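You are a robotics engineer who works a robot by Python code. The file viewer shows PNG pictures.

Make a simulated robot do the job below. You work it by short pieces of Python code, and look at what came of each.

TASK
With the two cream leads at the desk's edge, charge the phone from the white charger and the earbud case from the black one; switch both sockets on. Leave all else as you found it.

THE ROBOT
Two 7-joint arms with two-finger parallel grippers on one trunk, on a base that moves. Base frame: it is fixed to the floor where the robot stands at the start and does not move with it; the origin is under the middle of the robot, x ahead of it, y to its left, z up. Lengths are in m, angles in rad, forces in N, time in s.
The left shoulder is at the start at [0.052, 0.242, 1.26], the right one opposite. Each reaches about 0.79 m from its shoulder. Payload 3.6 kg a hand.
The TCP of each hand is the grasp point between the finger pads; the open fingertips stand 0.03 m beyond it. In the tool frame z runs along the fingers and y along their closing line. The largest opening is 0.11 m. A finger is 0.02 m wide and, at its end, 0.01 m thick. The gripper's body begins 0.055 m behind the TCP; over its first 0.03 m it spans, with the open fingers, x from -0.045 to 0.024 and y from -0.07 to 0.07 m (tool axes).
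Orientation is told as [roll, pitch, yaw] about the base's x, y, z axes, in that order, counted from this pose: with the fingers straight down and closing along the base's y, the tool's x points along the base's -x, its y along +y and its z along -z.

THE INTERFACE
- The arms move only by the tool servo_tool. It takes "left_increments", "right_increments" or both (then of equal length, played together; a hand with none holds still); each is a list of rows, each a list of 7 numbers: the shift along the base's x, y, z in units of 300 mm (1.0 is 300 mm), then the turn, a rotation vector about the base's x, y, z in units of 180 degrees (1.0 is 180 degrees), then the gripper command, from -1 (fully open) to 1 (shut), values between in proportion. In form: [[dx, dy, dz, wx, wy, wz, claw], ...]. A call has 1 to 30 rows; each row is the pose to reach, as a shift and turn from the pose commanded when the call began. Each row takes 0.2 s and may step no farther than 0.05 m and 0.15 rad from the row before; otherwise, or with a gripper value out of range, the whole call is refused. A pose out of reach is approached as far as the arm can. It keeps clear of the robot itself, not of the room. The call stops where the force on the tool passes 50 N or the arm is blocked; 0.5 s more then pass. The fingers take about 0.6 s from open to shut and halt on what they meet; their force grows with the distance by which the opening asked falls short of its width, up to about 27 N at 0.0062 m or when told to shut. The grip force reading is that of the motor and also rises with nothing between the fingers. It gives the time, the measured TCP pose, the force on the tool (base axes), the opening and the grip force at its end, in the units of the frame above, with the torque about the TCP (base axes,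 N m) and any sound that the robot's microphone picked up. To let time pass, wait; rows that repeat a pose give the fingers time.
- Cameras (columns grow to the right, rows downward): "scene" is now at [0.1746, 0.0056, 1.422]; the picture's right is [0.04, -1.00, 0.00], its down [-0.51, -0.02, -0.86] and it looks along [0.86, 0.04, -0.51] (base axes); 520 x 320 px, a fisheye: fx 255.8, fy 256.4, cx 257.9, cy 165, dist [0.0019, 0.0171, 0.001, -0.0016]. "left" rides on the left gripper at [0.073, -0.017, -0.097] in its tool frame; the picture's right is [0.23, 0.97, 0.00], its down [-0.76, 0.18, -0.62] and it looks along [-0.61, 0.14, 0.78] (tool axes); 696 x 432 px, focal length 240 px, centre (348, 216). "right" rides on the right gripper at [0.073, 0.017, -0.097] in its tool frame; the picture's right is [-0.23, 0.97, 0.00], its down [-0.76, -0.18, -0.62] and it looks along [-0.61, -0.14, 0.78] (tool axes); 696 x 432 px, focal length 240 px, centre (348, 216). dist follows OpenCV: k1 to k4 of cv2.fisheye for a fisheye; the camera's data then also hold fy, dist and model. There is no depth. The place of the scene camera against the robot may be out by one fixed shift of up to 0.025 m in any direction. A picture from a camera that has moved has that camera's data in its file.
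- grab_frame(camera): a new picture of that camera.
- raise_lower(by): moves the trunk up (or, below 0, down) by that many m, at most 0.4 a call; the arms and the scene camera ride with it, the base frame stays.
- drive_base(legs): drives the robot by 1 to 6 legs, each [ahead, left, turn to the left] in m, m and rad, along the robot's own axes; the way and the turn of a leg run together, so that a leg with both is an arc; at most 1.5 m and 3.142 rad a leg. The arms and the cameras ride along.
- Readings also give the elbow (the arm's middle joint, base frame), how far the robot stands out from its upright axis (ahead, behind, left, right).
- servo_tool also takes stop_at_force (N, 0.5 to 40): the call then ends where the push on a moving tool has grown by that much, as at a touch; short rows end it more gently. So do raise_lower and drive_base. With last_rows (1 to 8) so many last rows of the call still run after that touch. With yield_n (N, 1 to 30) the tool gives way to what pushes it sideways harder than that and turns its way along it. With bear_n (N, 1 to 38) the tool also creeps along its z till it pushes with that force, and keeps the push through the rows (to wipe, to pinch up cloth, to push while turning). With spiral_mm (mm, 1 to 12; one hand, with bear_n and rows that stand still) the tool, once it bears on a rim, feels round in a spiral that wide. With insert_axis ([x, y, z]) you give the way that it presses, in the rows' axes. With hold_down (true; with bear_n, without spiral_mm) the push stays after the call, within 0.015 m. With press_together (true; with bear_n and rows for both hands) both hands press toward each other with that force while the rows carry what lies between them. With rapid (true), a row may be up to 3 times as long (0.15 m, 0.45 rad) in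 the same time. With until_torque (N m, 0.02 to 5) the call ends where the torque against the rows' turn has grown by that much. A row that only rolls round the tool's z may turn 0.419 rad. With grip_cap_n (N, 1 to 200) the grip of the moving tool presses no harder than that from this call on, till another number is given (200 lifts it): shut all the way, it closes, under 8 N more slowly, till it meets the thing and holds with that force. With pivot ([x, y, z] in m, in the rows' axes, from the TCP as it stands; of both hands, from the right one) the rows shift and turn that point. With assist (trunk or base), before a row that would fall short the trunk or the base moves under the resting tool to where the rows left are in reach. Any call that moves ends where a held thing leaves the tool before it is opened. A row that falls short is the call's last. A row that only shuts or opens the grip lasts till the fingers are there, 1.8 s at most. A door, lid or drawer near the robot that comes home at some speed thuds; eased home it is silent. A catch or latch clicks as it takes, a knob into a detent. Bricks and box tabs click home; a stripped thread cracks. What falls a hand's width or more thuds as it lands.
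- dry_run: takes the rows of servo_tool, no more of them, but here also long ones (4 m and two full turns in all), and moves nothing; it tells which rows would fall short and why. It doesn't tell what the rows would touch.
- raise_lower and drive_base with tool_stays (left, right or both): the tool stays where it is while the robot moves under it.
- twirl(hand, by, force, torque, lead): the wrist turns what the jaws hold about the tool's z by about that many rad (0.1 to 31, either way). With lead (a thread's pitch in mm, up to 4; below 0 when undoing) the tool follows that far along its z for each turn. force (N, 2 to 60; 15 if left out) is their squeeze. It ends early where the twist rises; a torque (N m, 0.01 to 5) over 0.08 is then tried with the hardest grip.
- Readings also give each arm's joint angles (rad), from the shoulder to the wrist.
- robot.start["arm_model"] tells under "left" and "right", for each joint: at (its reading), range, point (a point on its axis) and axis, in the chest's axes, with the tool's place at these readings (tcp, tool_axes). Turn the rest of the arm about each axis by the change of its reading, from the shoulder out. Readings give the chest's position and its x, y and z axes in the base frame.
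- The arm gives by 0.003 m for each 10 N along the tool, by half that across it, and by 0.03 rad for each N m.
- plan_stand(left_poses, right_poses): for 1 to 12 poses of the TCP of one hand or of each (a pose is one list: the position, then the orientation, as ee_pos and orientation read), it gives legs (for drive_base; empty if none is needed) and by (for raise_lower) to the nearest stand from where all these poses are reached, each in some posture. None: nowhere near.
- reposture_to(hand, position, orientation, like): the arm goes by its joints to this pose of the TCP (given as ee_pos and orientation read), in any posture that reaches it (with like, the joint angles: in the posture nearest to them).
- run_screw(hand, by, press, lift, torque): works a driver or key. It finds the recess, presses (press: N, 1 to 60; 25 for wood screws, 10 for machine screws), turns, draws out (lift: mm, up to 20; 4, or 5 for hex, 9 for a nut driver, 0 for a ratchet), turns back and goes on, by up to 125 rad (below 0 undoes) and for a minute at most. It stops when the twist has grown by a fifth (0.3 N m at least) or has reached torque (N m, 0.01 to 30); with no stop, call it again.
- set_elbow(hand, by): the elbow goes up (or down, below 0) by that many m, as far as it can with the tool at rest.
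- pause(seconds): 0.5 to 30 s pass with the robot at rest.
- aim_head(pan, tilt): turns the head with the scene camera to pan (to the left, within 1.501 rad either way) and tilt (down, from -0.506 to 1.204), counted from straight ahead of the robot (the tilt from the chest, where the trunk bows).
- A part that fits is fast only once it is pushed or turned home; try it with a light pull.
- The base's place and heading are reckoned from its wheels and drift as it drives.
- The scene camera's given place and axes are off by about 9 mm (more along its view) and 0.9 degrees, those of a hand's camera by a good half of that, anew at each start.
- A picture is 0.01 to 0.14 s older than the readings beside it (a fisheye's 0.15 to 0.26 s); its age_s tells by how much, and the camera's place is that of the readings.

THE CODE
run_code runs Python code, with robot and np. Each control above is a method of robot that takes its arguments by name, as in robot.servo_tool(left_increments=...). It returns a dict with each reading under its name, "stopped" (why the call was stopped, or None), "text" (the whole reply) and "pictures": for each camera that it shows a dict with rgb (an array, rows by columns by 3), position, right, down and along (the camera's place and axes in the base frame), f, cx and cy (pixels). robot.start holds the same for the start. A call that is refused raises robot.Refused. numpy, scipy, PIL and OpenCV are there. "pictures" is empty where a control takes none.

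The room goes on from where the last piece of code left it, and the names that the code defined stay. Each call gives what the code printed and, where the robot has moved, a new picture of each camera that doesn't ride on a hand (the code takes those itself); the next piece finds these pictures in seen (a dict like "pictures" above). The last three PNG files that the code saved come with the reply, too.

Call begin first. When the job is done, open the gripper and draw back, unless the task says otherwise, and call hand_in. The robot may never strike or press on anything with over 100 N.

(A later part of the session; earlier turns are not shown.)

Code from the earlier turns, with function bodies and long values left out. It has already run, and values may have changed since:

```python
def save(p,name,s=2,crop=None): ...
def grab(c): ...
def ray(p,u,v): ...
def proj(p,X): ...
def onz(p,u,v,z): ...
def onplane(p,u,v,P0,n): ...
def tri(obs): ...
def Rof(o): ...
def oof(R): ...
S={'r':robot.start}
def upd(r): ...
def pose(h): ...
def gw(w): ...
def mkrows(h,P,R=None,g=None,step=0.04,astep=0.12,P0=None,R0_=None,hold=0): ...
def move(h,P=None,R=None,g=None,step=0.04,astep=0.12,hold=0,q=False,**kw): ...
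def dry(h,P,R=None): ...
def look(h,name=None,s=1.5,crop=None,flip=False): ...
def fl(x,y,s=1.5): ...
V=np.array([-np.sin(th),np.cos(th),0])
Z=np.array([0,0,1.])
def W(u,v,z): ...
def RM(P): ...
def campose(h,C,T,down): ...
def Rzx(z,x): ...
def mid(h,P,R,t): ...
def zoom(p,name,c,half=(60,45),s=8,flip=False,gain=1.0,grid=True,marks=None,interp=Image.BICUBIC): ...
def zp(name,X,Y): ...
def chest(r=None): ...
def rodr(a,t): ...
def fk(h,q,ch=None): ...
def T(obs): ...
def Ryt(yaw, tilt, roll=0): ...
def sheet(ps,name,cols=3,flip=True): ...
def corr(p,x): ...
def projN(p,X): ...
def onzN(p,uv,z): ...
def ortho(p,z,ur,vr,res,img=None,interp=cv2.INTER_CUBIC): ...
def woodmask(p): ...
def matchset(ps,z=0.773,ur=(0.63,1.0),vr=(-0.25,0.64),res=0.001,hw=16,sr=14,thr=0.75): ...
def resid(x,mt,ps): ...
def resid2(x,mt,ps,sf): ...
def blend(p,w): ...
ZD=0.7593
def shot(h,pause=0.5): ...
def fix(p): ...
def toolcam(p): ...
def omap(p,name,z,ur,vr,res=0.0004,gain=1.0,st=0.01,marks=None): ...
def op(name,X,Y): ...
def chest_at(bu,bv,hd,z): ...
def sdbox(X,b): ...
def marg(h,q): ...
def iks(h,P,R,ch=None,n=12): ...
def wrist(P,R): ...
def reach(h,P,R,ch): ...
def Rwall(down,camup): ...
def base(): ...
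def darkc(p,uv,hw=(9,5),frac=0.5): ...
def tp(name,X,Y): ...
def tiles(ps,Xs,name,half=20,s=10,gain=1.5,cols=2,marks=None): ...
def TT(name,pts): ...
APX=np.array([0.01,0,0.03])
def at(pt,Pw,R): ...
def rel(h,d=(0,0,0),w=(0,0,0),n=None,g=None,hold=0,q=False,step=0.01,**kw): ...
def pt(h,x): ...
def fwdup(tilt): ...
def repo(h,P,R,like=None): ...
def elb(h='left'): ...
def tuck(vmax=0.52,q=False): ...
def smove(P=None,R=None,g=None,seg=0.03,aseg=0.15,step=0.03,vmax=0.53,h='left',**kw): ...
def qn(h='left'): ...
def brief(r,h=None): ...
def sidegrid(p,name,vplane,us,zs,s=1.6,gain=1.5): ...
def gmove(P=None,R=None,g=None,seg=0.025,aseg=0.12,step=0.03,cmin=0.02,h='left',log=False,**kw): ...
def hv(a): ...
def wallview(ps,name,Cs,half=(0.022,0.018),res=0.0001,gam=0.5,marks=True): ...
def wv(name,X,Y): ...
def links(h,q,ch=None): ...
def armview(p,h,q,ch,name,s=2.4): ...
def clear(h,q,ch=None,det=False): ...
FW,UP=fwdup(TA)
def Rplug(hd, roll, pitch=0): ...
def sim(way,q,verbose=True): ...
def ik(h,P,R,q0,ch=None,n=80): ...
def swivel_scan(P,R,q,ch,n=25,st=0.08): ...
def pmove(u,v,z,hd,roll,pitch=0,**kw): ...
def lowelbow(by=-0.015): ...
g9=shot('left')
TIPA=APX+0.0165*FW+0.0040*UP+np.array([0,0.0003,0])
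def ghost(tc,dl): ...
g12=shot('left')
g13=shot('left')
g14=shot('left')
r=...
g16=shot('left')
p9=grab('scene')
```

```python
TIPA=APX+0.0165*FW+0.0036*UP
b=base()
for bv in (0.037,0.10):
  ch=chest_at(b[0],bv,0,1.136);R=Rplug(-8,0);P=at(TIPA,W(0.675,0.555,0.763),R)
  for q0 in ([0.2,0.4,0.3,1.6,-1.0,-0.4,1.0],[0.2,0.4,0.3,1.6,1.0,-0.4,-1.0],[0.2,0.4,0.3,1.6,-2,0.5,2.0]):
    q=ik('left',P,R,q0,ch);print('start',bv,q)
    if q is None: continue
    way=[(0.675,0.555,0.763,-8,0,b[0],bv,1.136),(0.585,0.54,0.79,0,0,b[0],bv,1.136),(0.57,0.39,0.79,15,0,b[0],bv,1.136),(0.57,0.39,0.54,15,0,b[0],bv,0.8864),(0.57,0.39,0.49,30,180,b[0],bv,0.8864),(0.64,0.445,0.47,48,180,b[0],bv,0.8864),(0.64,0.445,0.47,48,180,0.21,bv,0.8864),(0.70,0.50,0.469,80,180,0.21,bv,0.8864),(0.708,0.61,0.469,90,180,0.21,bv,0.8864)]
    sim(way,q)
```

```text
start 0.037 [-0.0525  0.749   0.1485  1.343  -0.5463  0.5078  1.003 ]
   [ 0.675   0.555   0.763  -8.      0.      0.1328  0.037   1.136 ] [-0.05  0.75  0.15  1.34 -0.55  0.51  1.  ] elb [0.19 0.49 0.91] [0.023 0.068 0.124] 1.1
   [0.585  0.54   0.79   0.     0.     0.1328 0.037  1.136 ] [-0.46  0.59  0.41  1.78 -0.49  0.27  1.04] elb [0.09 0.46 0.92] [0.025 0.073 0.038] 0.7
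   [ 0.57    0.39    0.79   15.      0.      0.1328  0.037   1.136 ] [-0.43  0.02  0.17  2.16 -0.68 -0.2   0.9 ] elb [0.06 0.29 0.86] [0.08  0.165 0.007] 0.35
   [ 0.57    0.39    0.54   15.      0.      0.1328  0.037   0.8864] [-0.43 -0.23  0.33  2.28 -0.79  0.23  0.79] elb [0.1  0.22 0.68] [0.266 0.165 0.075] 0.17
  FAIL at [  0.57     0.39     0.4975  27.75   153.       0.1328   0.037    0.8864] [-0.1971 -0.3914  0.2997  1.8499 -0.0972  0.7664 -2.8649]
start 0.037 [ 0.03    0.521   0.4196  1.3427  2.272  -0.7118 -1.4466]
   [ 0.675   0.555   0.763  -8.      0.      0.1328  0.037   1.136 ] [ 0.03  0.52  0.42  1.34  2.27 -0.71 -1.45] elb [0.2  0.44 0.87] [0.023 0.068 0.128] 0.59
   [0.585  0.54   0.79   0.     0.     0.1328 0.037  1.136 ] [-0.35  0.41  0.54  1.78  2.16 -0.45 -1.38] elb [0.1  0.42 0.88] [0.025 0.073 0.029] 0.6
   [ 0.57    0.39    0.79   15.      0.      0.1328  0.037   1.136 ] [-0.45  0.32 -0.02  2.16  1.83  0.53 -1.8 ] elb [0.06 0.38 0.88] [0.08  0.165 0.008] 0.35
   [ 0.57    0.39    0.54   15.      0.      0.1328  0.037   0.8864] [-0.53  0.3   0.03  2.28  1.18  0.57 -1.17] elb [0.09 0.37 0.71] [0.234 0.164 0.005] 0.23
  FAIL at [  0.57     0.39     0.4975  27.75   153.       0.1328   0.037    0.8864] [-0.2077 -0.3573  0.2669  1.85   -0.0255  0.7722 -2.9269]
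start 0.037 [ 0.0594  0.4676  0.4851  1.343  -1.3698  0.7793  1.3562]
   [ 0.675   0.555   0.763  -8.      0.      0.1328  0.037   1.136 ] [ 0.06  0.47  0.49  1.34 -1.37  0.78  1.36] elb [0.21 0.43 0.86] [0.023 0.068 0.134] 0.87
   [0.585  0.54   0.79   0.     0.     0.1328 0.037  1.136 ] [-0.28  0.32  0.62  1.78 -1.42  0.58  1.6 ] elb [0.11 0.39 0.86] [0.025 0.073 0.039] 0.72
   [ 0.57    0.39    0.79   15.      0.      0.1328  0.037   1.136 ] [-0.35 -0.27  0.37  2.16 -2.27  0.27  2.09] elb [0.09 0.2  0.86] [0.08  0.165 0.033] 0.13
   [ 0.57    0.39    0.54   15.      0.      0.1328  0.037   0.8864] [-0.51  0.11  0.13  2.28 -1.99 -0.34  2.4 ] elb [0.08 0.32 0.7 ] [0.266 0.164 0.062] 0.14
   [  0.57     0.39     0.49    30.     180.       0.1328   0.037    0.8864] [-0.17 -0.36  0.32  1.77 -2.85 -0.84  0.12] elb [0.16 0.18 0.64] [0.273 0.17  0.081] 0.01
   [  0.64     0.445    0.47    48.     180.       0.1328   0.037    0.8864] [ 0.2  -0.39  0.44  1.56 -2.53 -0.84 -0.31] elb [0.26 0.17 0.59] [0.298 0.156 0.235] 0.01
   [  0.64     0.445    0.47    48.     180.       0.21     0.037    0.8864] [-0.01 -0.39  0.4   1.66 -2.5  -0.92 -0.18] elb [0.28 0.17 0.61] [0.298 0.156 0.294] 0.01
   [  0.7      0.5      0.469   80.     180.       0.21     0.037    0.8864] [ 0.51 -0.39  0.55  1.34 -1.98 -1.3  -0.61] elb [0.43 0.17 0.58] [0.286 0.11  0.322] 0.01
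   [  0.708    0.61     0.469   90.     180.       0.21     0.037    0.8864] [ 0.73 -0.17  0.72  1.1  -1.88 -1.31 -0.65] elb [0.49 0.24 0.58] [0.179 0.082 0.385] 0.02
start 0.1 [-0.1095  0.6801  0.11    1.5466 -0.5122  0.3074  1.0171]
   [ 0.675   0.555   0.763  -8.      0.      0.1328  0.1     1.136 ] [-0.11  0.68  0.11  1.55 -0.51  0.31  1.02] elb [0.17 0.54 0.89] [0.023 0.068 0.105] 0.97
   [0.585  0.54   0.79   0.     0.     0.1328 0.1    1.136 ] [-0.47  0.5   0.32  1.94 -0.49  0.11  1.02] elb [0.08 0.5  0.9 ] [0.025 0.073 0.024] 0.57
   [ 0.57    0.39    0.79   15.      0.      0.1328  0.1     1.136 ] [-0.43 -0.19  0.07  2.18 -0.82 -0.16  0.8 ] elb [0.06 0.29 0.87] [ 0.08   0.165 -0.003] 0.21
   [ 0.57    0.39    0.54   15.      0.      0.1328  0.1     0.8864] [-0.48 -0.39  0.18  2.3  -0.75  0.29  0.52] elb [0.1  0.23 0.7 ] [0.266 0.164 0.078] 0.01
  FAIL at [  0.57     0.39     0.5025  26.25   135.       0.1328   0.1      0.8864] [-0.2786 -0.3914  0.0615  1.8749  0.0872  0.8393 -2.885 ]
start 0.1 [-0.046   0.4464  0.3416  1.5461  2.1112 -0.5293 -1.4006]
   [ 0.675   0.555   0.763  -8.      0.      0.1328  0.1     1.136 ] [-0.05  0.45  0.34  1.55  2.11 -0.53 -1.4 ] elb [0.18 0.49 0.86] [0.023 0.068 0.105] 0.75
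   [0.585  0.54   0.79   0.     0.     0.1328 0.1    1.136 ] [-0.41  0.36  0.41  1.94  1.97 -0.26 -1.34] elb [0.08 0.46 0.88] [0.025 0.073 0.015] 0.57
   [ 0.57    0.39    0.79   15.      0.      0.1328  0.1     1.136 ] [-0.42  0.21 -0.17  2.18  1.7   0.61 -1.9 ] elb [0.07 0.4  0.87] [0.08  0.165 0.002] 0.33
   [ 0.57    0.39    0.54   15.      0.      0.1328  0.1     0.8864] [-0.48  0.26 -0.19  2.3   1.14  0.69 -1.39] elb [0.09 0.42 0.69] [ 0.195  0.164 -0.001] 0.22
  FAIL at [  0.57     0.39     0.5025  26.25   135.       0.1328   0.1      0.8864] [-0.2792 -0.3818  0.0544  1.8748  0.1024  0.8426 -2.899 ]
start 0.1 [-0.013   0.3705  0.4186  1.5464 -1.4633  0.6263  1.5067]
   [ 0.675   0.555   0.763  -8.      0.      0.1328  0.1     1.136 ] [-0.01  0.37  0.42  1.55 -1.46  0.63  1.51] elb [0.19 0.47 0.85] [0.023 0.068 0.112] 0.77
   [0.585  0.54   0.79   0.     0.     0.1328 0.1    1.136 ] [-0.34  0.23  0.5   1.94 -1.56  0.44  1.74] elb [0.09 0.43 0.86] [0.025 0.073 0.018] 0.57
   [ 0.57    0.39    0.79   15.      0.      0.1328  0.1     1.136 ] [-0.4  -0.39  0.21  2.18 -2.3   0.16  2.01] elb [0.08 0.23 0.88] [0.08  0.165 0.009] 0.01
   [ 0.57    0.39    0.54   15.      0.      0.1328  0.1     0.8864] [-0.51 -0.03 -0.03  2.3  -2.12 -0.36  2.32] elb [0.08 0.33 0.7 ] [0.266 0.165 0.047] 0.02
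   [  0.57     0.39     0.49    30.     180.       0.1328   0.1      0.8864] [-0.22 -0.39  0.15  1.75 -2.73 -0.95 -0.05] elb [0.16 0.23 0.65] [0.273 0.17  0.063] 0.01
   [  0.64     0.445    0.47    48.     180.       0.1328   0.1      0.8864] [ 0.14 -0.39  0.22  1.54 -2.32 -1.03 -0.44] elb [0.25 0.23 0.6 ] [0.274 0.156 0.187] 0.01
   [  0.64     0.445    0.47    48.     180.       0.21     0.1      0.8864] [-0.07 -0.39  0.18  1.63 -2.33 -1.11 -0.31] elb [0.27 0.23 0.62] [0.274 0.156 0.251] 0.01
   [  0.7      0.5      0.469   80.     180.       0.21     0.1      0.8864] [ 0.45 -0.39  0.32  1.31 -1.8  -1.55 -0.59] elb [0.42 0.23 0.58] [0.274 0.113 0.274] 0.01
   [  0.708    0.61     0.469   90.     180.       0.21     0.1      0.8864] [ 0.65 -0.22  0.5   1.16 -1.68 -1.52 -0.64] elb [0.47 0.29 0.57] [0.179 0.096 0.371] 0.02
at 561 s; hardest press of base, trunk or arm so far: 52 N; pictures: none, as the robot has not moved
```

```python
r=pmove(0.64,0.255,0.47,10,-180)
for ro in (-120,-60,0):
    if r: r=pmove(0.64,0.255,0.48,10,ro,aseg=0.27,astep=0.14)
if r: r=pmove(0.585,0.255,0.54,10,0)
if r:
  for k in range(3):
    r=upd(robot.raise_lower(by=0.1));brief(r);print(pt('left',TIPA),np.round(clear('left',qn(),det=True),3),qn(),qn('right'))
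    if r['stopped'] or 'aside' in r['text']:break
print(RM(S['r']['chest position']))
```

```text
left uvz [0.5941 0.248  0.4589] ori [3.134, 1.433, -0.204] F(uvz) [-0.3  0.5 -0.8] T [ 0.   -0.01  0.01] w 0.0232 ff 0.1 elb [0.27 0.41 0.6 ]
  t 563.2 stopped None []
  clear(wall,desk,shelf) [0.186 0.19  0.236] [ 0.265  0.506 -0.925  1.628  0.859  1.527  1.712]
left uvz [0.593  0.2553 0.4752] ori [-1.646, 0.522, 1.211] F(uvz) [-0.1 -0.5  0. ] T [0.02 0.01 0.  ] w 0.0232 ff 0.0 elb [0.24 0.43 0.62]
  t 566.7 stopped None []
  clear(wall,desk,shelf) [0.171 0.171 0.198] [ 0.117  0.56  -0.747  1.796  0.923  1.204  0.789]
left uvz [0.592  0.2559 0.4869] ori [-1.488, -0.523, 1.206] F(uvz) [0.4 0.1 0.2] T [-0.    0.03  0.  ] w 0.0232 ff 0.2 elb [0.19 0.4  0.63]
  t 570.8 stopped None []
  clear(wall,desk,shelf) [0.207 0.152 0.145] [-0.07   0.431 -0.487  1.958  1.082  0.829 -0.288]
left uvz [0.595  0.247  0.4913] ori [0.019, -1.421, -0.22] F(uvz) [-0.1 -0.   0.4] T [-0.01  0.04  0.  ] w 0.0232 ff 0.0 elb [0.15 0.29 0.62]
  t 574.1 stopped None []
  clear(wall,desk,shelf) [0.316 0.137 0.138] [-0.175  0.068 -0.271  2.012  1.098  0.532 -1.408]
left uvz [0.5404 0.2486 0.5477] ori [-0.003, -1.429, -0.198] F(uvz) [ 0.9 -0.4 -1.1] T [ 0.01  0.   -0.01] w 0.0232 ff 0.0 elb [0.09 0.3  0.68]
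  t 576.7 stopped None []
  clear(wall,desk,shelf) [0.307 0.162 0.077] [-0.421  0.096 -0.293  2.267  1.054  0.543 -1.429]
left uvz [0.5417 0.2488 0.647 ] ori [0.005, -1.432, -0.209] F(uvz) [-0.7 -0.2 -0.6] T [ 0.03 -0.02 -0.02] w 0.0232 ff 0.0 elb [0.08 0.27 0.75]
right uvz [ 0.7719 -0.2794  1.0469] ori [0.004, -0.775, -0.207] F(uvz) [ 0.1 -0.1 -1.1] T [0.01 0.03 0.01] w 0.0749 ff 0.0 elb [ 0.47 -0.46  1.01]
  t 578.4 stopped None []
[0.5859 0.2565 0.6366] [0.338 0.153 0.089] [-0.429 -0.007 -0.232  2.227  1.299  0.403 -1.627] [ 2.037  1.035 -0.977  1.812  1.937 -1.885  1.152]
left uvz [0.5413 0.2485 0.7474] ori [0.012, -1.43, -0.212] F(uvz) [0.7 0.1 0.2] T [ 0.01  0.03 -0.01] w 0.0232 ff 0.1 elb [0.07 0.26 0.82]
right uvz [ 0.7716 -0.2803  1.147 ] ori [0.009, -0.781, -0.211] F(uvz) [ 0.3 -0.8 -0.4] T [ 0.   -0.01  0.  ] w 0.0749 ff 0.0 elb [ 0.45 -0.44  1.11]
  t 580.2 stopped None []
[0.5854 0.2563 0.7369] [0.337 0.153 0.092] [-0.415 -0.038 -0.206  2.171  1.597  0.379 -1.915] [ 1.895  0.932 -0.991  1.634  1.848 -1.826  1.038]
left uvz [0.5399 0.2474 0.8474] ori [0.018, -1.431, -0.22] F(uvz) [-0.1 -0.3 -0.4] T [0.01 0.01 0.04] w 0.0232 ff 0.0 elb [0.1  0.35 0.9 ]
right uvz [ 0.7717 -0.2795  1.2481] ori [-0.002, -0.786, -0.204] F(uvz) [-0.6 -0.2 -0.5] T [-0.03 -0.01  0.01] w 0.0749 ff 0.1 elb [ 0.44 -0.42  1.21]
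  t 582.0 stopped None []
[0.584  0.2551 0.8369] [0.25  0.18  0.052] [-0.286  0.284 -0.433  2.103  1.655  0.812 -1.984] [ 1.77   0.833 -0.972  1.473  1.768 -1.792  0.935]
[0.1866 0.0373 1.1858]
at 582 s; hardest press of base, trunk or arm so far: 52 N; pictures: scene
```

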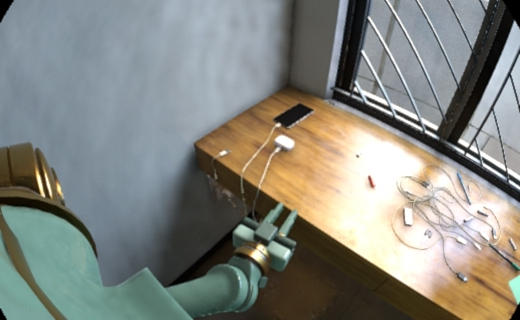

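```python
r=gmove(W(0.66,0.28,0.91),Ryt(5,75),g=-1)
b=base();r=upd(robot.drive_base(legs=[[0.17-b[0],0.0-b[1],0]]));brief(r,'left');print(base())
P=W(0.69,0.33,0.92);R=Ryt(5,55)
q=ik('left',P,R,[0.1,0.1,0.1,2.0,0.2,-1.1,0.1]);print(q,RM(fk('left',q)[2][3]))
r=repo('left',P,R,q)
a1s=[]
for (u,v,z,yaw,tilt) in [(0.70,0.52,0.845,15,20),(0.68,0.535,0.84,45,15),(0.72,0.53,0.85,-10,12)]:
    if r: r=gmove(W(u,v,z),Ryt(yaw,tilt),cmin=0.03); a1s.append(shot('left'))
tiles(a1s,W(0.66,0.555,0.765),'z1.png',36,7,1.0)
omap(a1s[0],'z2.png',ZD+0.0074,(0.60,0.70),(0.51,0.60),0.00015)
```

```text
left uvz [0.6591 0.2783 0.911 ] ori [0.002, -1.304, -0.292] F(uvz) [-0.3  0.3 -0.5] T [-0.01  0.02 -0.02] w 0.1099 ff 0.1 elb [0.24 0.42 0.9 ]
  t 586.3 stopped None []
  clear(wall,desk,shelf) [0.188 0.15  0.171] [ 0.173  0.497 -0.443  2.096  2.398  1.045 -2.489]
left uvz [0.6956 0.2431 0.9111] ori [0.0, -1.304, -0.288] F(uvz) [ 0.4 -0.2 -0.2] T [ 0.03 -0.01  0.01] w 0.1099 ff 0.0 elb [0.27 0.38 0.91]
  t 588.0 stopped None []
(np.float64(0.1644087630493497), np.float64(-0.0015519769917080027), np.float64(0.6443362572380367))
[ 0.2359  0.0034  0.2482  2.1414  0.5749 -1.5203  0.2951] [0.2976 0.2521 0.8762]
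left uvz [0.6888 0.3309 0.9209] ori [-0.004, -0.958, -0.284] F(uvz) [-1.3  0.   0. ] T [ 0.02  0.03 -0.02] w 0.1099 ff 0.0 elb [0.3  0.25 0.88]
  t 591.3 stopped None []
[0.243, -0.012, 0.264, 2.149, 0.583, -1.538, 0.281]
left uvz [0.6995 0.5216 0.8457] ori [0.002, -0.345, -0.113] F(uvz) [ 0.5 -0.9 -0.4] T [-0.01 -0.   -0.01] w 0.1099 ff 0.0 elb [0.4  0.35 0.94]
  t 598.1 stopped None []
  clear(wall,desk,shelf) [0.1   0.157 0.334] [ 0.656  0.316  0.487  1.379  0.78  -2.007  0.38 ]
left uvz [0.6788 0.5358 0.8381] ori [-0.003, -0.259, 0.416] F(uvz) [0.1 0.4 0.2] T [-0.01  0.02 -0.01] w 0.1099 ff 0.1 elb [0.42 0.33 0.94]
  t 602.7 stopped None []
  clear(wall,desk,shelf) [0.098 0.152 0.348] [ 0.71   0.237  0.578  1.358  0.546 -2.087  0.831]
left uvz [0.7207 0.5309 0.849 ] ori [0.002, -0.208, -0.549] F(uvz) [-0.   0.3 -0.5] T [-0.01  0.01 -0.03] w 0.1099 ff 0.1 elb [0.44 0.38 0.99]
  t 608.6 stopped None []
  clear(wall,desk,shelf) [0.072 0.166 0.359] [ 0.846  0.421  0.405  1.052  0.885 -2.084 -0.007]
at 609 s; hardest press of base, trunk or arm so far: 52 N; pictures: scene, z1.png, z2.png
```

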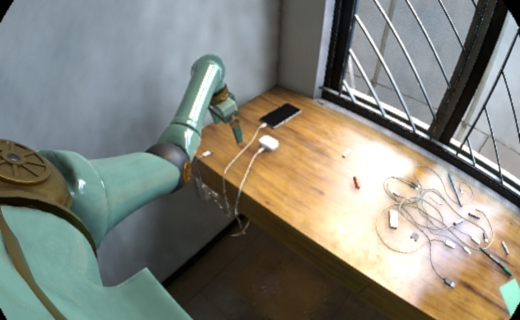

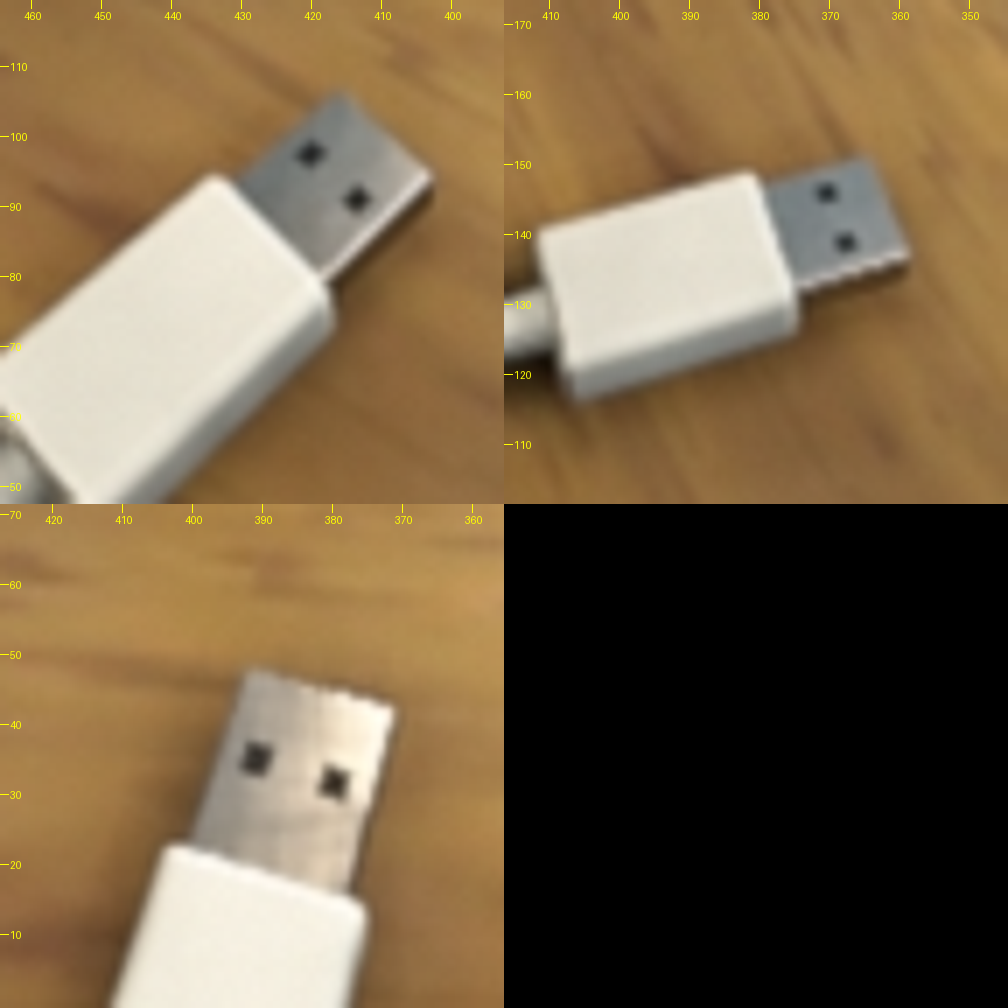

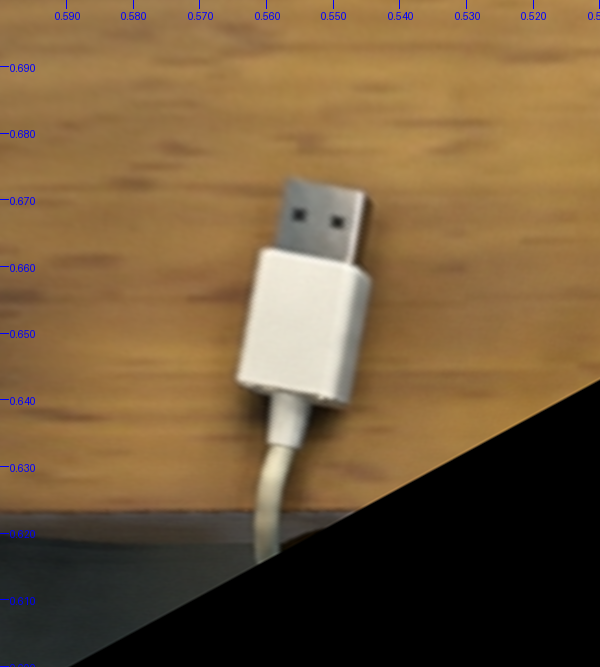

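```python
res1={}
for nm,pts in dict(hL=[(311,153),(827,193),(257,759)],hR=[(358,199),(846,243),(334,782)],FL=[(216,173),(750,171),(168,844)],TL=[(340,90),(866,156),(248,666)]).items():
    res1[nm]=TT('z1.png',pts);print(nm,res1[nm])
for P,R in [(W(0.71,0.55,0.815),Ryt(110,35)),(W(0.72,0.55,0.82),Ryt(95,32)),(W(0.74,0.55,0.825),Ryt(80,30))]:
    q=ik('left',P,R,qn());print(round(reach('left',P,R,chest()),3),q,None if q is None else clear('left',q,det=True))
```

```text
hL (array([0.6683, 0.5559, 0.766 ]), [array([0.3, 0.4]), array([-0.2, -0.3]), array([-0.1, -0.2])])
hR (array([0.6672, 0.5501, 0.7659]), [array([0.4, 0.5]), array([-0.3, -0.4]), array([-0.1, -0.3])])
FL (array([0.6629, 0.5611, 0.7669]), [array([0.7, 0.6]), array([-0.4, -0.4]), array([-0.2, -0.3])])
TL (array([0.6738, 0.5577, 0.7662]), [array([0.5, 0.5]), array([-0.5, -0.3]), array([-0. , -0.6])])
0.585 [ 1.0133  0.2061  0.4941  0.6836 -0.3029 -1.7776  2.0364] [0.1328 0.1083 0.3813]
0.566 [ 0.9121  0.1961  0.4595  0.8988 -0.1633 -1.7354  1.7122] [0.1313 0.1172 0.3747]
0.561 [ 0.8874  0.2306  0.4066  0.9453 -0.0291 -1.6611  1.4349] [0.1265 0.1246 0.3712]
at 609 s; hardest press of base, trunk or arm so far: 52 N; pictures: none, as the robot has not moved
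```

```python
r=gmove(W(0.72,0.54,0.85),Ryt(70,25),aseg=0.2,cmin=0.03)
if r: r=gmove(W(0.715,0.545,0.815),Ryt(112,36),aseg=0.2,cmin=0.03)
m1=shot('left');print(RM(m1['position']))
A1=W(0.6727,0.5521,0.7632)
zoom(m1,'z1.png',proj(m1,A1),(24,20),18,True,1.2)
```

```text
left uvz [0.7199 0.5398 0.8506] ori [0.003, -0.439, 0.843] F(uvz) [-0.1 -1.   0.8] T [0. 0. 0.] w 0.1099 ff 0.0 elb [0.44 0.32 0.96]
  t 616.0 stopped None []
  clear(wall,desk,shelf) [0.123 0.156 0.363] [ 0.803  0.209  0.468  1.216  0.187 -1.866  1.23 ]
left uvz [0.7137 0.5447 0.8157] ori [-0.004, -0.636, 1.587] F(uvz) [0.6 0.7 0.4] T [-0.01 -0.03  0.01] w 0.1099 ff 0.0 elb [0.5  0.33 1.02]
  t 619.3 stopped None []
  clear(wall,desk,shelf) [0.139 0.108 0.383] [ 1.049  0.218  0.452  0.6   -0.304 -1.789  2.129]
[0.7602 0.4489 0.8426]
at 620 s; hardest press of base, trunk or arm so far: 52 N; pictures: scene, z1.png
```

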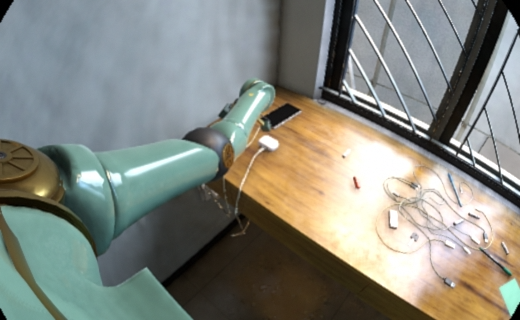

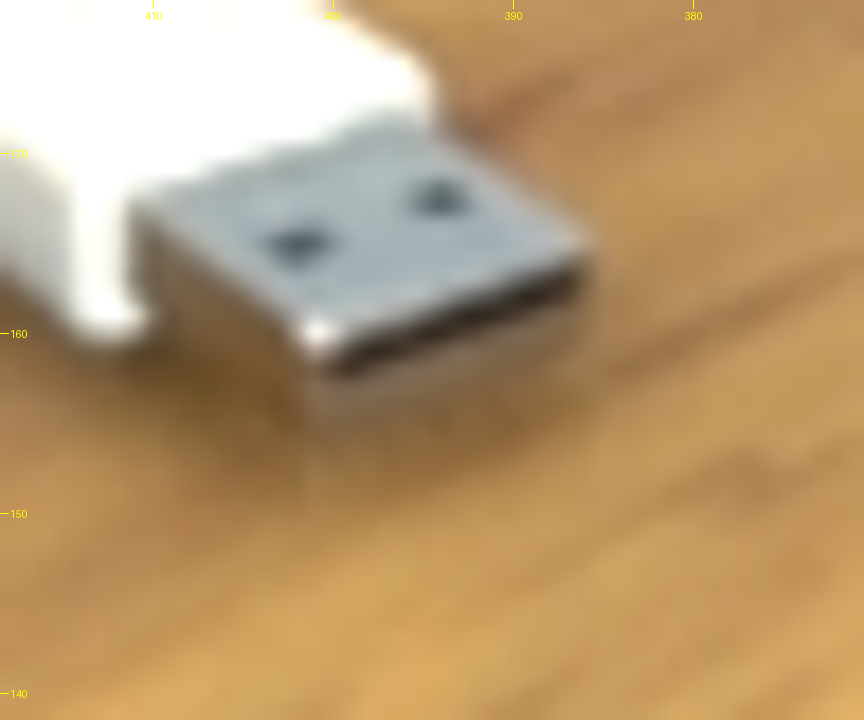

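```python
r=gmove(W(0.70,0.52,0.87),Ryt(50,35),aseg=0.2,cmin=0.03)
if r: r=gmove(W(0.66,0.50,0.89),Ryt(10,65),g=gw(0.032),aseg=0.2,cmin=0.03)
if r: r=pmove(0.673,0.545,0.83,-4,0)
b=base();zt=RM(S['r']['chest position'])[2]
def tail(b,zt): return [(0.673,0.5538,0.763,-6,0,b[0],b[1],zt),(0.585,0.54,0.79,0,0,b[0],b[1],zt),(0.57,0.39,0.80,15,0,b[0],b[1],zt),(0.57,0.39,0.50,15,0,b[0],b[1],0.8864),(0.57,0.39,0.48,25,180,b[0],b[1],0.8864),(0.64,0.445,0.47,48,180,b[0],b[1],0.8864),(0.64,0.445,0.47,48,180,0.21,0.04,0.8864),(0.70,0.50,0.469,80,180,0.21,0.04,0.8864),(0.708,0.61,0.469,90,180,0.21,0.04,0.8864)]
sim([(0.673,0.545,0.83,-4,0,b[0],b[1],zt)]+tail(b,zt),qn())
```

```text
left uvz [0.7006 0.5193 0.8689] ori [-0.002, -0.609, 0.499] F(uvz) [ 0.3 -0.1  0. ] T [ 0.05 -0.    0.03] w 0.1099 ff 0.0 elb [0.38 0.33 0.92]
  t 624.5 stopped None []
  clear(wall,desk,shelf) [0.149 0.164 0.318] [ 0.552  0.237  0.372  1.595  0.374 -1.808  0.976]
left uvz [0.6583 0.4987 0.8888] ori [-0.001, -1.133, -0.203] F(uvz) [-0. -1.  0.] T [ 0.02 -0.01  0.01] w 0.0317 ff 0.0 elb [0.21 0.41 0.92]
  t 628.6 stopped None []
  clear(wall,desk,shelf) [0.131 0.146 0.145] [-0.072  0.529  0.382  1.897  0.777 -0.805  0.234]
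left uvz [0.6288 0.548  0.8409] ori [-0.003, -1.435, -0.442] F(uvz) [-0.2 -0.3 -0.3] T [-0.02  0.02  0.03] w 0.0317 ff 0.1 elb [0.22 0.52 1.05]
  t 631.0 stopped None []
  clear(wall,desk,shelf) [0.048 0.102 0.231] [-0.206  1.15  -0.26   1.422  0.801  0.609  0.03 ]
   [ 0.673   0.545   0.83   -4.      0.      0.1644 -0.0015  1.1886] [-0.18  1.15 -0.28  1.4   0.79  0.61  0.05] elb [0.22 0.52 1.05] [0.049 0.102 0.23 ] 0.97
   [ 0.673   0.5538  0.763  -6.      0.      0.1644 -0.0015  1.1886] [ 0.12  1.01 -0.57  1.02  0.47  0.83  0.21] elb [0.25 0.5  1.01] [0.032 0.071 0.228] 0.98
   [ 0.585   0.54    0.79    0.      0.      0.1644 -0.0015  1.1886] [-0.51  1.06 -0.13  1.48  0.85  0.78 -0.18] elb [0.16 0.51 1.05] [0.034 0.075 0.186] 0.65
   [ 0.57    0.39    0.8    15.      0.      0.1644 -0.0015  1.1886] [-0.51  0.21  0.15  1.99  1.4   0.26 -1.23] elb [0.07 0.31 0.93] [0.08  0.165 0.047] 0.52
   [ 0.57    0.39    0.5    15.      0.      0.1644 -0.0015  0.8864] [-0.57  0.41  0.05  2.09  0.92  0.72 -0.86] elb [0.13 0.36 0.72] [0.241 0.164 0.044] 0.42
  FAIL at [  0.57     0.39     0.48    25.     180.       0.1644  -0.0015   0.8864] [-0.1826 -0.3244  0.4922  1.7261 -0.393   0.9084 -2.992 ]
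at 631 s; hardest press of base, trunk or arm so far: 52 N; pictures: scene
```

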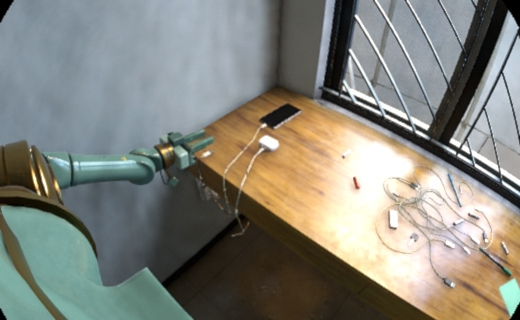

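```python
def simscore(way,q,ns=10):
    prev=np.array(way[0],float);cm=9;mm=9;q2m=9
    for wp in way[1:]:
        wp=np.array(wp,float)
        for t in np.linspace(0,1,ns+1)[1:]:
            s=prev+(wp-prev)*t;ch=chest_at(s[5],s[6],0,s[7]);R=Rplug(s[3],s[4]);q=ik('left',at(TIPA,W(*s[:3]),R),R,q,ch,30)
            if q is None: return None
            cm=min(cm,clear('left',q,ch));mm=min(mm,marg('left',q));q2m=min(q2m,q[1])
        prev=wp
    return round(cm,3),round(mm,2),round(q2m,2),np.round(q,2)
Rh_=Rplug(-4,0);Ph=at(TIPA,W(0.673,0.545,0.83),Rh_);chh=chest()
way=[(0.673,0.545,0.83,-4,0,b[0],b[1],zt)]+tail(b,zt)
q=qn();q[4]-=np.pi;q[5]*=-1;q[6]+=np.pi-0.3
cands=[]
for q0 in (q,[0,0.6,0.3,1.45,-1.3,0.4,1.5],[0,0.7,0.2,1.45,0.3,-0.3,0.2]):
    q1_=ik('left',Ph,Rh_,q0,chh)
    if q1_ is not None: cands+=swivel_scan(Ph,Rh_,q1_,chh,16,0.12)[::3]
for c in cands: print(np.round(c,2),np.round(RM(fk('left',c,chh)[2][3]),2),simscore(way,c))
```

```text
[-0.12  0.55  0.46  1.42 -1.17  0.63  1.38] [0.2  0.42 0.93] None
[-0.05  0.44  0.58  1.42 -1.44  0.77  1.45] [0.21 0.39 0.91] None
[ 0.04  0.33  0.71  1.42 -1.69  0.94  1.45] [0.23 0.36 0.9 ] None
[ 0.14  0.23  0.86  1.42 -1.91  1.12  1.4 ] [0.26 0.34 0.89] None
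[ 0.26  0.15  1.01  1.42 -2.13  1.3   1.32] [0.29 0.31 0.88] None
[ 0.38  0.09  1.17  1.42 -2.34  1.48  1.21] [0.32 0.3  0.89] None
[-0.15  0.62  0.39  1.42 -0.98  0.55  1.31] [0.19 0.43 0.94] None
[-0.19  0.7   0.3   1.42 -0.69  0.48  1.15] [0.19 0.45 0.96] None
[-0.22  0.78  0.22  1.42 -0.41  0.44  0.96] [0.19 0.47 0.97] None
[-0.24  0.85  0.14  1.42 -0.13  0.42  0.76] [0.19 0.48 0.99] None
[-0.25  0.92  0.07  1.42  0.14  0.43  0.55] [0.19 0.49 1.  ] None
[-0.25  1.01 -0.05  1.42  0.47  0.48  0.29] [0.2  0.51 1.02] None
[-0.25  0.93  0.05  1.42  0.21  0.44  0.5 ] [0.19 0.49 1.  ] None
[-0.24  0.86  0.13  1.42 -0.07  0.42  0.71] [0.19 0.48 0.99] None
[-0.23  0.8   0.2   1.42 -0.34  0.43  0.92] [0.19 0.47 0.98] None
[-0.2   0.72  0.28  1.42 -0.63  0.47  1.11] [0.19 0.46 0.96] None
[-0.17  0.64  0.36  1.42 -0.91  0.53  1.27] [0.19 0.44 0.95] None
[-0.24  1.07 -0.13  1.42  0.63  0.53  0.16] [0.21 0.52 1.03] None
[-0.19  1.17 -0.3   1.42  0.85  0.63 -0.01] [0.22 0.53 1.05] None
[-0.07  1.26 -0.54  1.42  1.01  0.74 -0.13] [0.24 0.54 1.07] None
[ 0.1   1.32 -0.8   1.42  1.1   0.83 -0.19] [0.26 0.54 1.09] None
[ 0.31  1.36 -1.08  1.42  1.17  0.91 -0.23] [0.27 0.54 1.1 ] None
at 631 s; hardest press of base, trunk or arm so far: 52 N; pictures: none, as the robot has not moved
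```

```python
lowelbow(-0.06)
r=pmove(0.673,0.5538,0.80,-6,0,step=0.015)
r=pmove(0.673,0.5538,0.785,-6,0,step=0.008,hold=1)
g1=shot('left');tw=g1['tcp']+g1['R']@TIPA;print(RM(tw),pt('left',TIPA))
dA=Rplug(-6,0)@FW
rear=W(0.6727,0.5521,0.7667)-0.0319*hv(-10.5)
zoom(g1,'z1.png',(335,160),(70,60),7,True,1.5,marks=[proj(g1,rear+y*hv(79.5)) for y in (-0.0075,0.0075)]+[proj(g1,W(0.619,0.5603,0.768))])
```

```text
elbow [0.196 0.486 0.995] [0.048 0.102 0.169] [-0.251  0.894  0.105  1.431  0.037  0.424  0.637] None []
left uvz [0.6282 0.5586 0.8114] ori [0.033, -1.428, -0.517] F(uvz) [0.4 0.1 0.3] T [-0.01  0.02  0.01] w 0.0317 ff 0.0 elb [0.21 0.49 0.99]
  t 633.9 stopped None []
  clear(wall,desk,shelf) [0.031 0.087 0.178] [-0.15   0.883  0.005  1.248 -0.066  0.592  0.625]
left uvz [0.6277 0.5588 0.7961] ori [-0.014, -1.435, -0.467] F(uvz) [0.  0.8 0.1] T [0.01 0.03 0.02] w 0.0317 ff 0.1 elb [0.22 0.47 0.98]
  t 634.7 stopped None []
  clear(wall,desk,shelf) [0.032 0.079 0.18 ] [-0.099  0.853 -0.028  1.176 -0.089  0.641  0.6  ]
[0.6726 0.5534 0.7856] [0.6724 0.5541 0.7858]
at 635 s; hardest press of base, trunk or arm so far: 52 N; pictures: scene, z1.png
```

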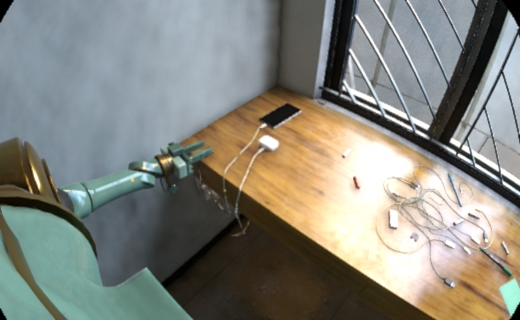

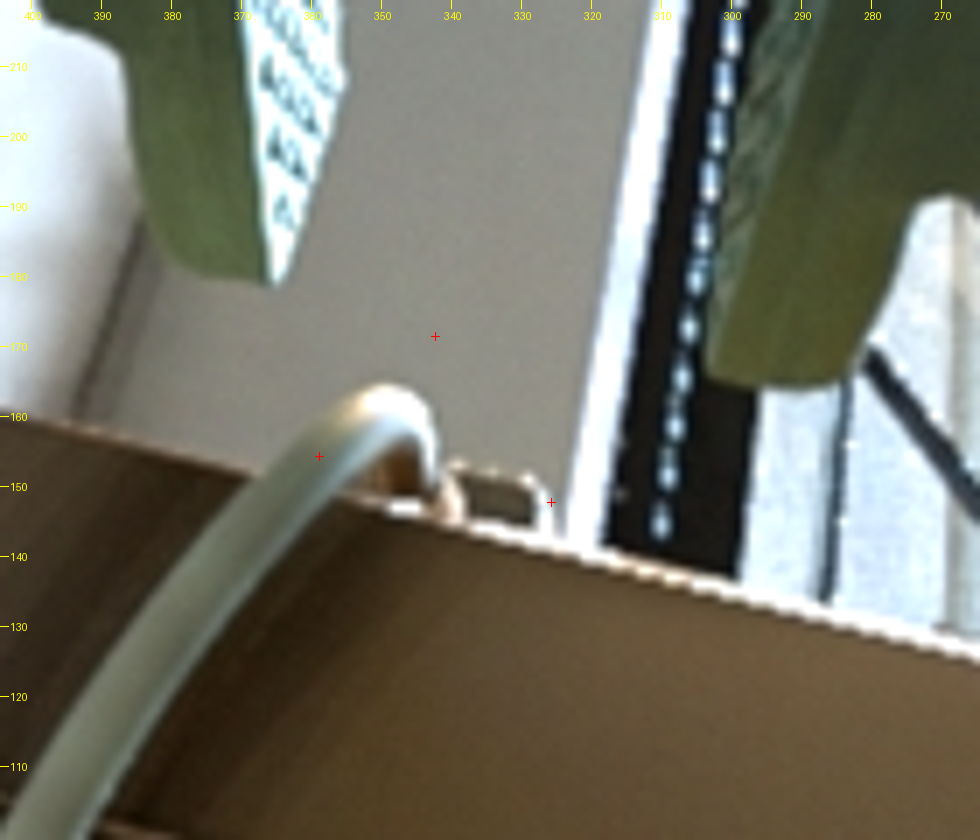

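```python
r=rel('left',W(0,0,-0.016),step=0.006)
r=rel('left',W(0,0,-0.012),n=24,stop_at_force=3);print(pt('left',APX),pt('left',TIPA))
r=rel('left',W(0,0,0.0008),hold=1);print(pt('left',TIPA))
for w_ in (0.026,0.022,0.018,0.014):
    r=rel('left',g=gw(w_),hold=1,q=True)
r=rel('left',g=1,hold=3);print(pt('left',TIPA))
r=rel('left',0.02*Z,step=0.003)
r=pmove(0.64,0.548,0.795,-3,0,step=0.01)
g3=shot('left');tc=toolcam(g3)
def plugmarks(tc): return [proj(tc,TIPA+0.00225*(-UP)+y*np.array([0,0.006,0])) for y in (-1,1)]+[proj(tc,TIPA-l*FW+0.0037*(-UP)+y*np.array([0,0.0075,0])) for y in (-1,1) for l in (0.0115,0.0319)]
zoom(g3,'z1.png',(335,175),(36,36),11,False,1.3,marks=plugmarks(tc))
zoom(g9,'z2.png',(335,175),(36,36),11,False,1.5,marks=plugmarks(tc))
```

```text
left uvz [0.6284 0.5565 0.779 ] ori [-0.012, -1.436, -0.469] F(uvz) [-0.4  0.6 -1.6] T [ 0.01  0.04 -0.01] w 0.0317 ff 0.0 elb [0.23 0.47 0.97]
  t 636.2 stopped None []
left uvz [0.6291 0.557  0.7746] ori [-0.006, -1.436, -0.472] F(uvz) [-0.9 -0.6  1.8] T [ 0.04 -0.07 -0.01] w 0.0316 ff 0.1 elb [0.23 0.47 0.96]
  t 640.1 stopped stopped in row 17 (left hand): the force on the tool changed by as much as was asked; the commanded pose now lies on the row's line, as far along as the tool got []
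[0.6574 0.5541 0.7607] [0.6738 0.5524 0.7643]
left uvz [0.6297 0.5577 0.7742] ori [-0.012, -1.433, -0.467] F(uvz) [-0.1 -0.   0.5] T [ 0.02 -0.01  0.02] w 0.0317 ff 0.1 elb [0.23 0.47 0.97]
  t 640.6 stopped None []
[0.6743 0.553  0.7638]
left uvz [0.6288 0.5571 0.7747] ori [-0.023, -1.435, -0.456] F(uvz) [-0.2 -1.4  1.3] T [-0.04 -0.03  0.  ] w 0.0142 ff 25.0 elb [0.23 0.47 0.97]
  t 644.5 stopped None []
[0.6734 0.5524 0.7644]
left uvz [0.6265 0.5578 0.7943] ori [-0.018, -1.431, -0.461] F(uvz) [-0.2  0.2 -0.6] T [0.   0.02 0.  ] w 0.0142 ff 25.1 elb [0.22 0.48 0.98]
  t 646.2 stopped None []
left uvz [0.5938 0.5507 0.8035] ori [0.011, -1.432, -0.435] F(uvz) [-1.3  0.9  0. ] T [0.03 0.01 0.03] w 0.0142 ff 24.6 elb [0.17 0.47 0.98]
  t 648.0 stopped None []
  clear(wall,desk,shelf) [0.051 0.114 0.142] [-0.302  0.803  0.138  1.374 -0.021  0.525  0.562]
at 649 s; hardest press of base, trunk or arm so far: 52 N; pictures: scene, z1.png, z2.png
```

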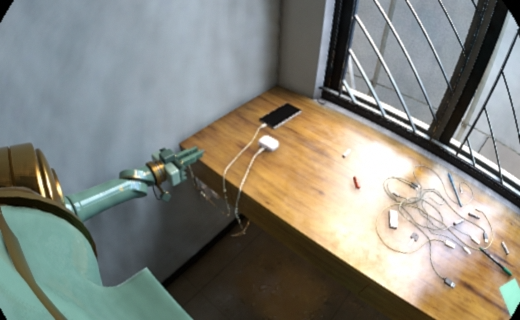

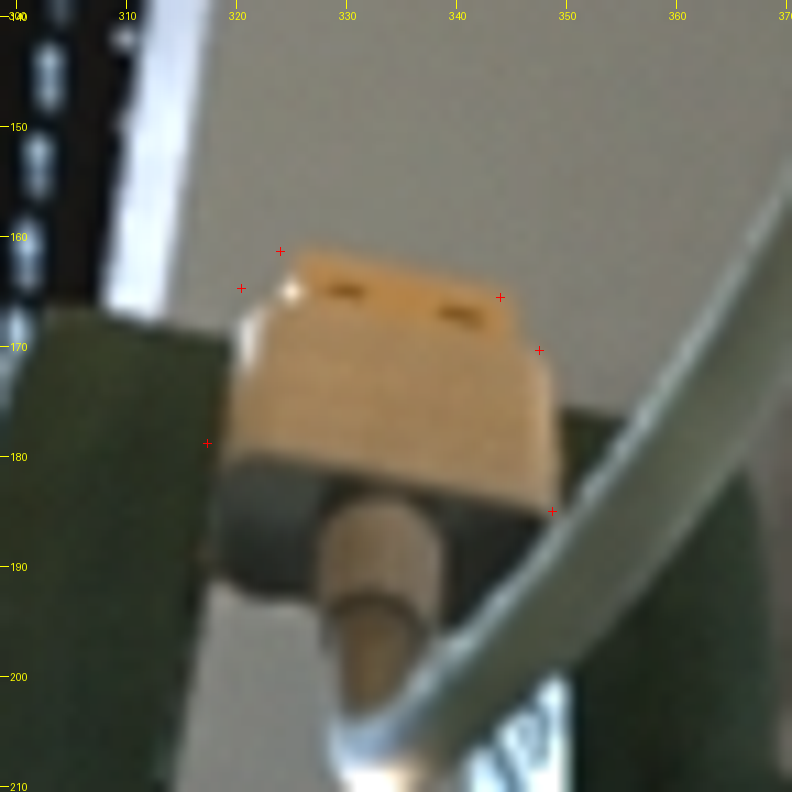

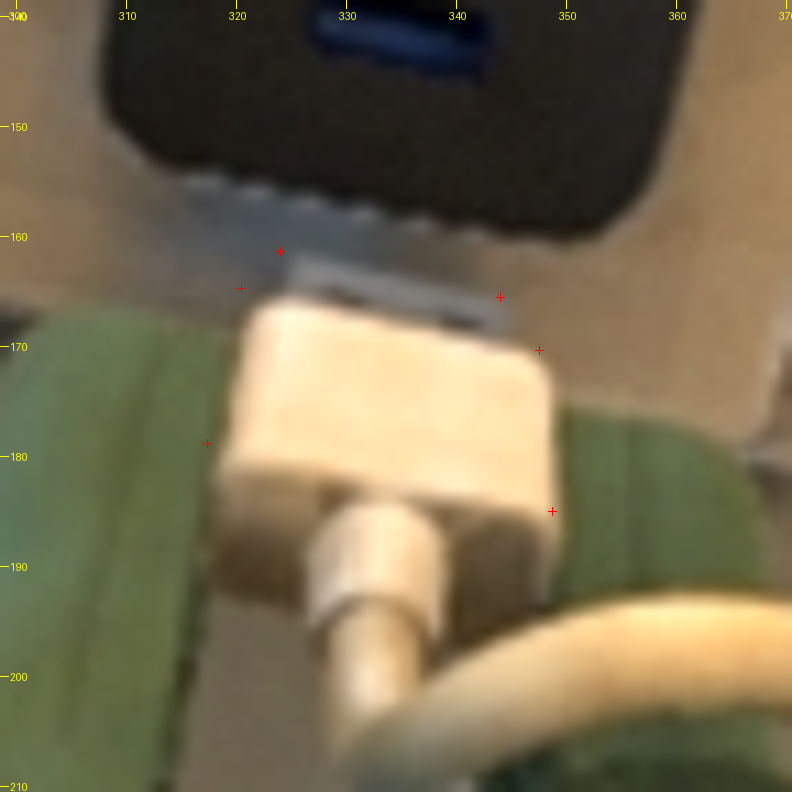

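```python
TIPA=APX+0.0165*FW+0.0033*UP+np.array([0,0.0005,0])
r=pmove(0.585,0.53,0.82,0,0,step=0.015)
if r: r=pmove(0.575,0.39,0.84,15,0,step=0.015,log=True)
chh=chest();P,R=pose('left')
for c in swivel_scan(P,R,qn(),chh,10,0.1)[::2]: print(np.round(c,2),np.round(RM(fk('left',c,chh)[2][3]),2))
```

```text
left uvz [0.54   0.5283 0.8305] ori [0.038, -1.427, -0.407] F(uvz) [0.5 0.6 0.8] T [-0.05  0.   -0.01] w 0.0142 ff 24.9 elb [0.11 0.45 0.99]
  t 651.2 stopped None []
  clear(wall,desk,shelf) [0.081 0.174 0.099] [-0.574  0.696  0.347  1.665  0.03   0.396  0.536]
    [0.541 0.507 0.833] [0.099 0.43  0.983] pred [0.096 0.43  0.979] [0.108 0.175 0.083] [-0.571  0.616  0.354  1.758  0.04   0.293  0.518]
    [0.539 0.486 0.836] [0.086 0.409 0.967] pred [0.089 0.409 0.966] [0.134 0.177 0.067] [-0.564  0.525  0.361  1.847  0.042  0.195  0.496]
    [0.537 0.464 0.838] [0.081 0.384 0.957] pred [0.082 0.382 0.953] [0.16  0.179 0.054] [-0.559  0.44   0.356  1.923  0.035  0.113  0.475]
    [0.534 0.443 0.842] [0.074 0.354 0.944] pred [0.076 0.355 0.943] [0.186 0.183 0.047] [-0.552  0.344  0.351  2.002  0.021  0.03   0.45 ]
    [0.535 0.423 0.843] [0.073 0.324 0.931] pred [0.072 0.326 0.934] [0.211 0.183 0.055] [-0.532  0.241  0.335  2.047 -0.012 -0.012  0.415]
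    [0.532 0.4   0.847] [0.071 0.291 0.925] pred [0.073 0.293 0.925] [0.239 0.186 0.077] [-0.525  0.129  0.316  2.107 -0.049 -0.066  0.379]
    [0.531 0.377 0.852] [0.07  0.261 0.925] pred [0.073 0.258 0.921] [0.267 0.188 0.107] [-0.517  0.023  0.288  2.162 -0.091 -0.11   0.342]
left uvz [0.5309 0.3773 0.8521] ori [0.008, -1.43, -0.126] F(uvz) [ 0.1 -0.1 -0.2] T [-0.02  0.02  0.02] w 0.0141 ff 24.2 elb [0.07 0.26 0.93]
  t 658.1 stopped None []
  clear(wall,desk,shelf) [0.267 0.188 0.107] [-0.517  0.023  0.288  2.162 -0.091 -0.11   0.342]
[-0.52  0.02  0.29  2.16 -0.09 -0.11  0.34] [0.07 0.26 0.92]
[-0.52  0.04  0.28  2.16 -0.23 -0.11  0.49] [0.07 0.26 0.92]
[-0.52  0.05  0.27  2.16 -0.36 -0.12  0.63] [0.07 0.27 0.92]
[-0.53  0.07  0.26  2.16 -0.5  -0.13  0.78] [0.07 0.27 0.92]
[-0.53  0.09  0.25  2.16 -0.63 -0.14  0.93] [0.07 0.28 0.93]
[-0.52  0.02  0.29  2.16 -0.09 -0.11  0.34] [0.07 0.26 0.92]
[-0.51  0.02  0.29  2.16  0.05 -0.11  0.2 ] [0.07 0.26 0.92]
[-0.51  0.    0.3   2.16  0.19 -0.11  0.05] [0.07 0.25 0.92]
[-0.5  -0.01  0.31  2.16  0.32 -0.11 -0.09] [0.07 0.25 0.92]
[-0.5  -0.02  0.32  2.16  0.46 -0.12 -0.23] [0.08 0.24 0.92]
at 658 s; hardest press of base, trunk or arm so far: 52 N; pictures: scene
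```

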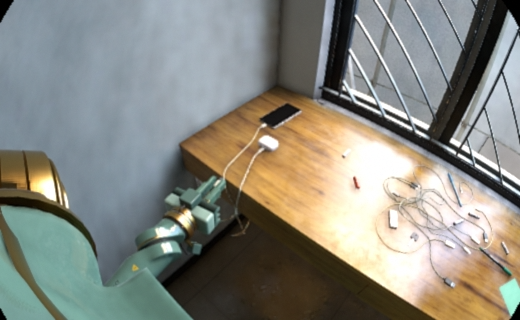

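```python
b=base();zt=RM(S['r']['chest position'])[2]
way=[(0.575,0.39,0.84,15,0,b[0],b[1],zt),(0.575,0.39,0.54,15,0,b[0],b[1],0.8864),(0.575,0.39,0.49,20,180,b[0],b[1],0.8864),(0.64,0.445,0.47,48,180,b[0],b[1],0.8864),(0.64,0.445,0.47,48,180,0.21,b[1],0.8864),(0.70,0.50,0.469,80,180,0.21,b[1],0.8864),(0.708,0.61,0.469,90,180,0.21,b[1],0.8864)]
cands=[c for c in swivel_scan(P,R,qn(),chh,30,0.12) if c[4]<-0.3][::3]
for c in cands: print(np.round(c,2),np.round(RM(fk('left',c,chh)[2][3]),2),simscore(way,c,14))
```

```text
[-0.52  0.05  0.27  2.16 -0.34 -0.12  0.6 ] [0.07 0.27 0.92] None
[-0.53  0.08  0.25  2.16 -0.58 -0.13  0.87] [0.07 0.27 0.92] None
[-0.54  0.12  0.23  2.16 -0.8  -0.17  1.14] [0.07 0.29 0.93] None
[-0.56  0.19  0.18  2.16 -1.   -0.25  1.42] [0.07 0.31 0.93] None
[-0.58  0.33  0.11  2.16 -1.11 -0.4   1.67] [0.07 0.35 0.94] (np.float64(0.037), np.float64(0.01), np.float64(-0.39), array([ 0.8 , -0.13,  0.87,  1.04, -2.04, -1.2 , -0.61]))
[-0.59  0.5   0.    2.16 -1.1  -0.61  1.88] [0.08 0.39 0.96] (np.float64(0.028), np.float64(0.08), np.float64(-0.32), array([ 0.76, -0.09,  0.75,  1.04, -1.88, -1.26, -0.64]))
[-0.57  0.69 -0.12  2.16 -1.04 -0.83  2.04] [0.1  0.44 0.98] (np.float64(0.057), np.float64(0.27), np.float64(-0.04), array([ 0.64,  0.12,  0.31,  1.04, -1.3 , -1.55, -0.65]))
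[-0.53  0.86 -0.26  2.16 -0.95 -1.04  2.19] [0.13 0.47 1.  ] (np.float64(0.095), np.float64(0.27), np.float64(0.17), array([ 0.61,  0.29,  0.  ,  1.04, -0.89, -1.8 , -0.55]))
[-0.43  1.01 -0.44  2.16 -0.85 -1.23  2.33] [0.17 0.5  1.02] (np.float64(0.088), np.float64(0.27), np.float64(0.31), array([ 0.62,  0.41, -0.23,  1.04, -0.58, -1.98, -0.43]))
at 658 s; hardest press of base, trunk or arm so far: 52 N; pictures: none, as the robot has not moved
```

```python
for k in range(6):
    lowelbow(0.02)
    if elb()[2]>0.975: break
print(simscore(way,qn(),14))
```

```text
elbow [0.066 0.322 0.937] [0.267 0.188 0.056] [-0.567  0.244  0.155  2.164 -1.063 -0.304  1.534] None []
  elbow [0.076 0.383 0.959] [0.223 0.188 0.053] [-0.588  0.461  0.028  2.161 -1.114 -0.559  1.84 ] None []
  elbow [0.094 0.427 0.978] [0.175 0.188 0.082] [-0.583  0.641 -0.087  2.162 -1.059 -0.773  2.005] None []
(np.float64(0.048), np.float64(0.27), np.float64(-0.1), array([ 0.66,  0.07,  0.4 ,  1.04, -1.42, -1.48, -0.66]))
at 661 s; hardest press of base, trunk or arm so far: 52 N; pictures: scene
```

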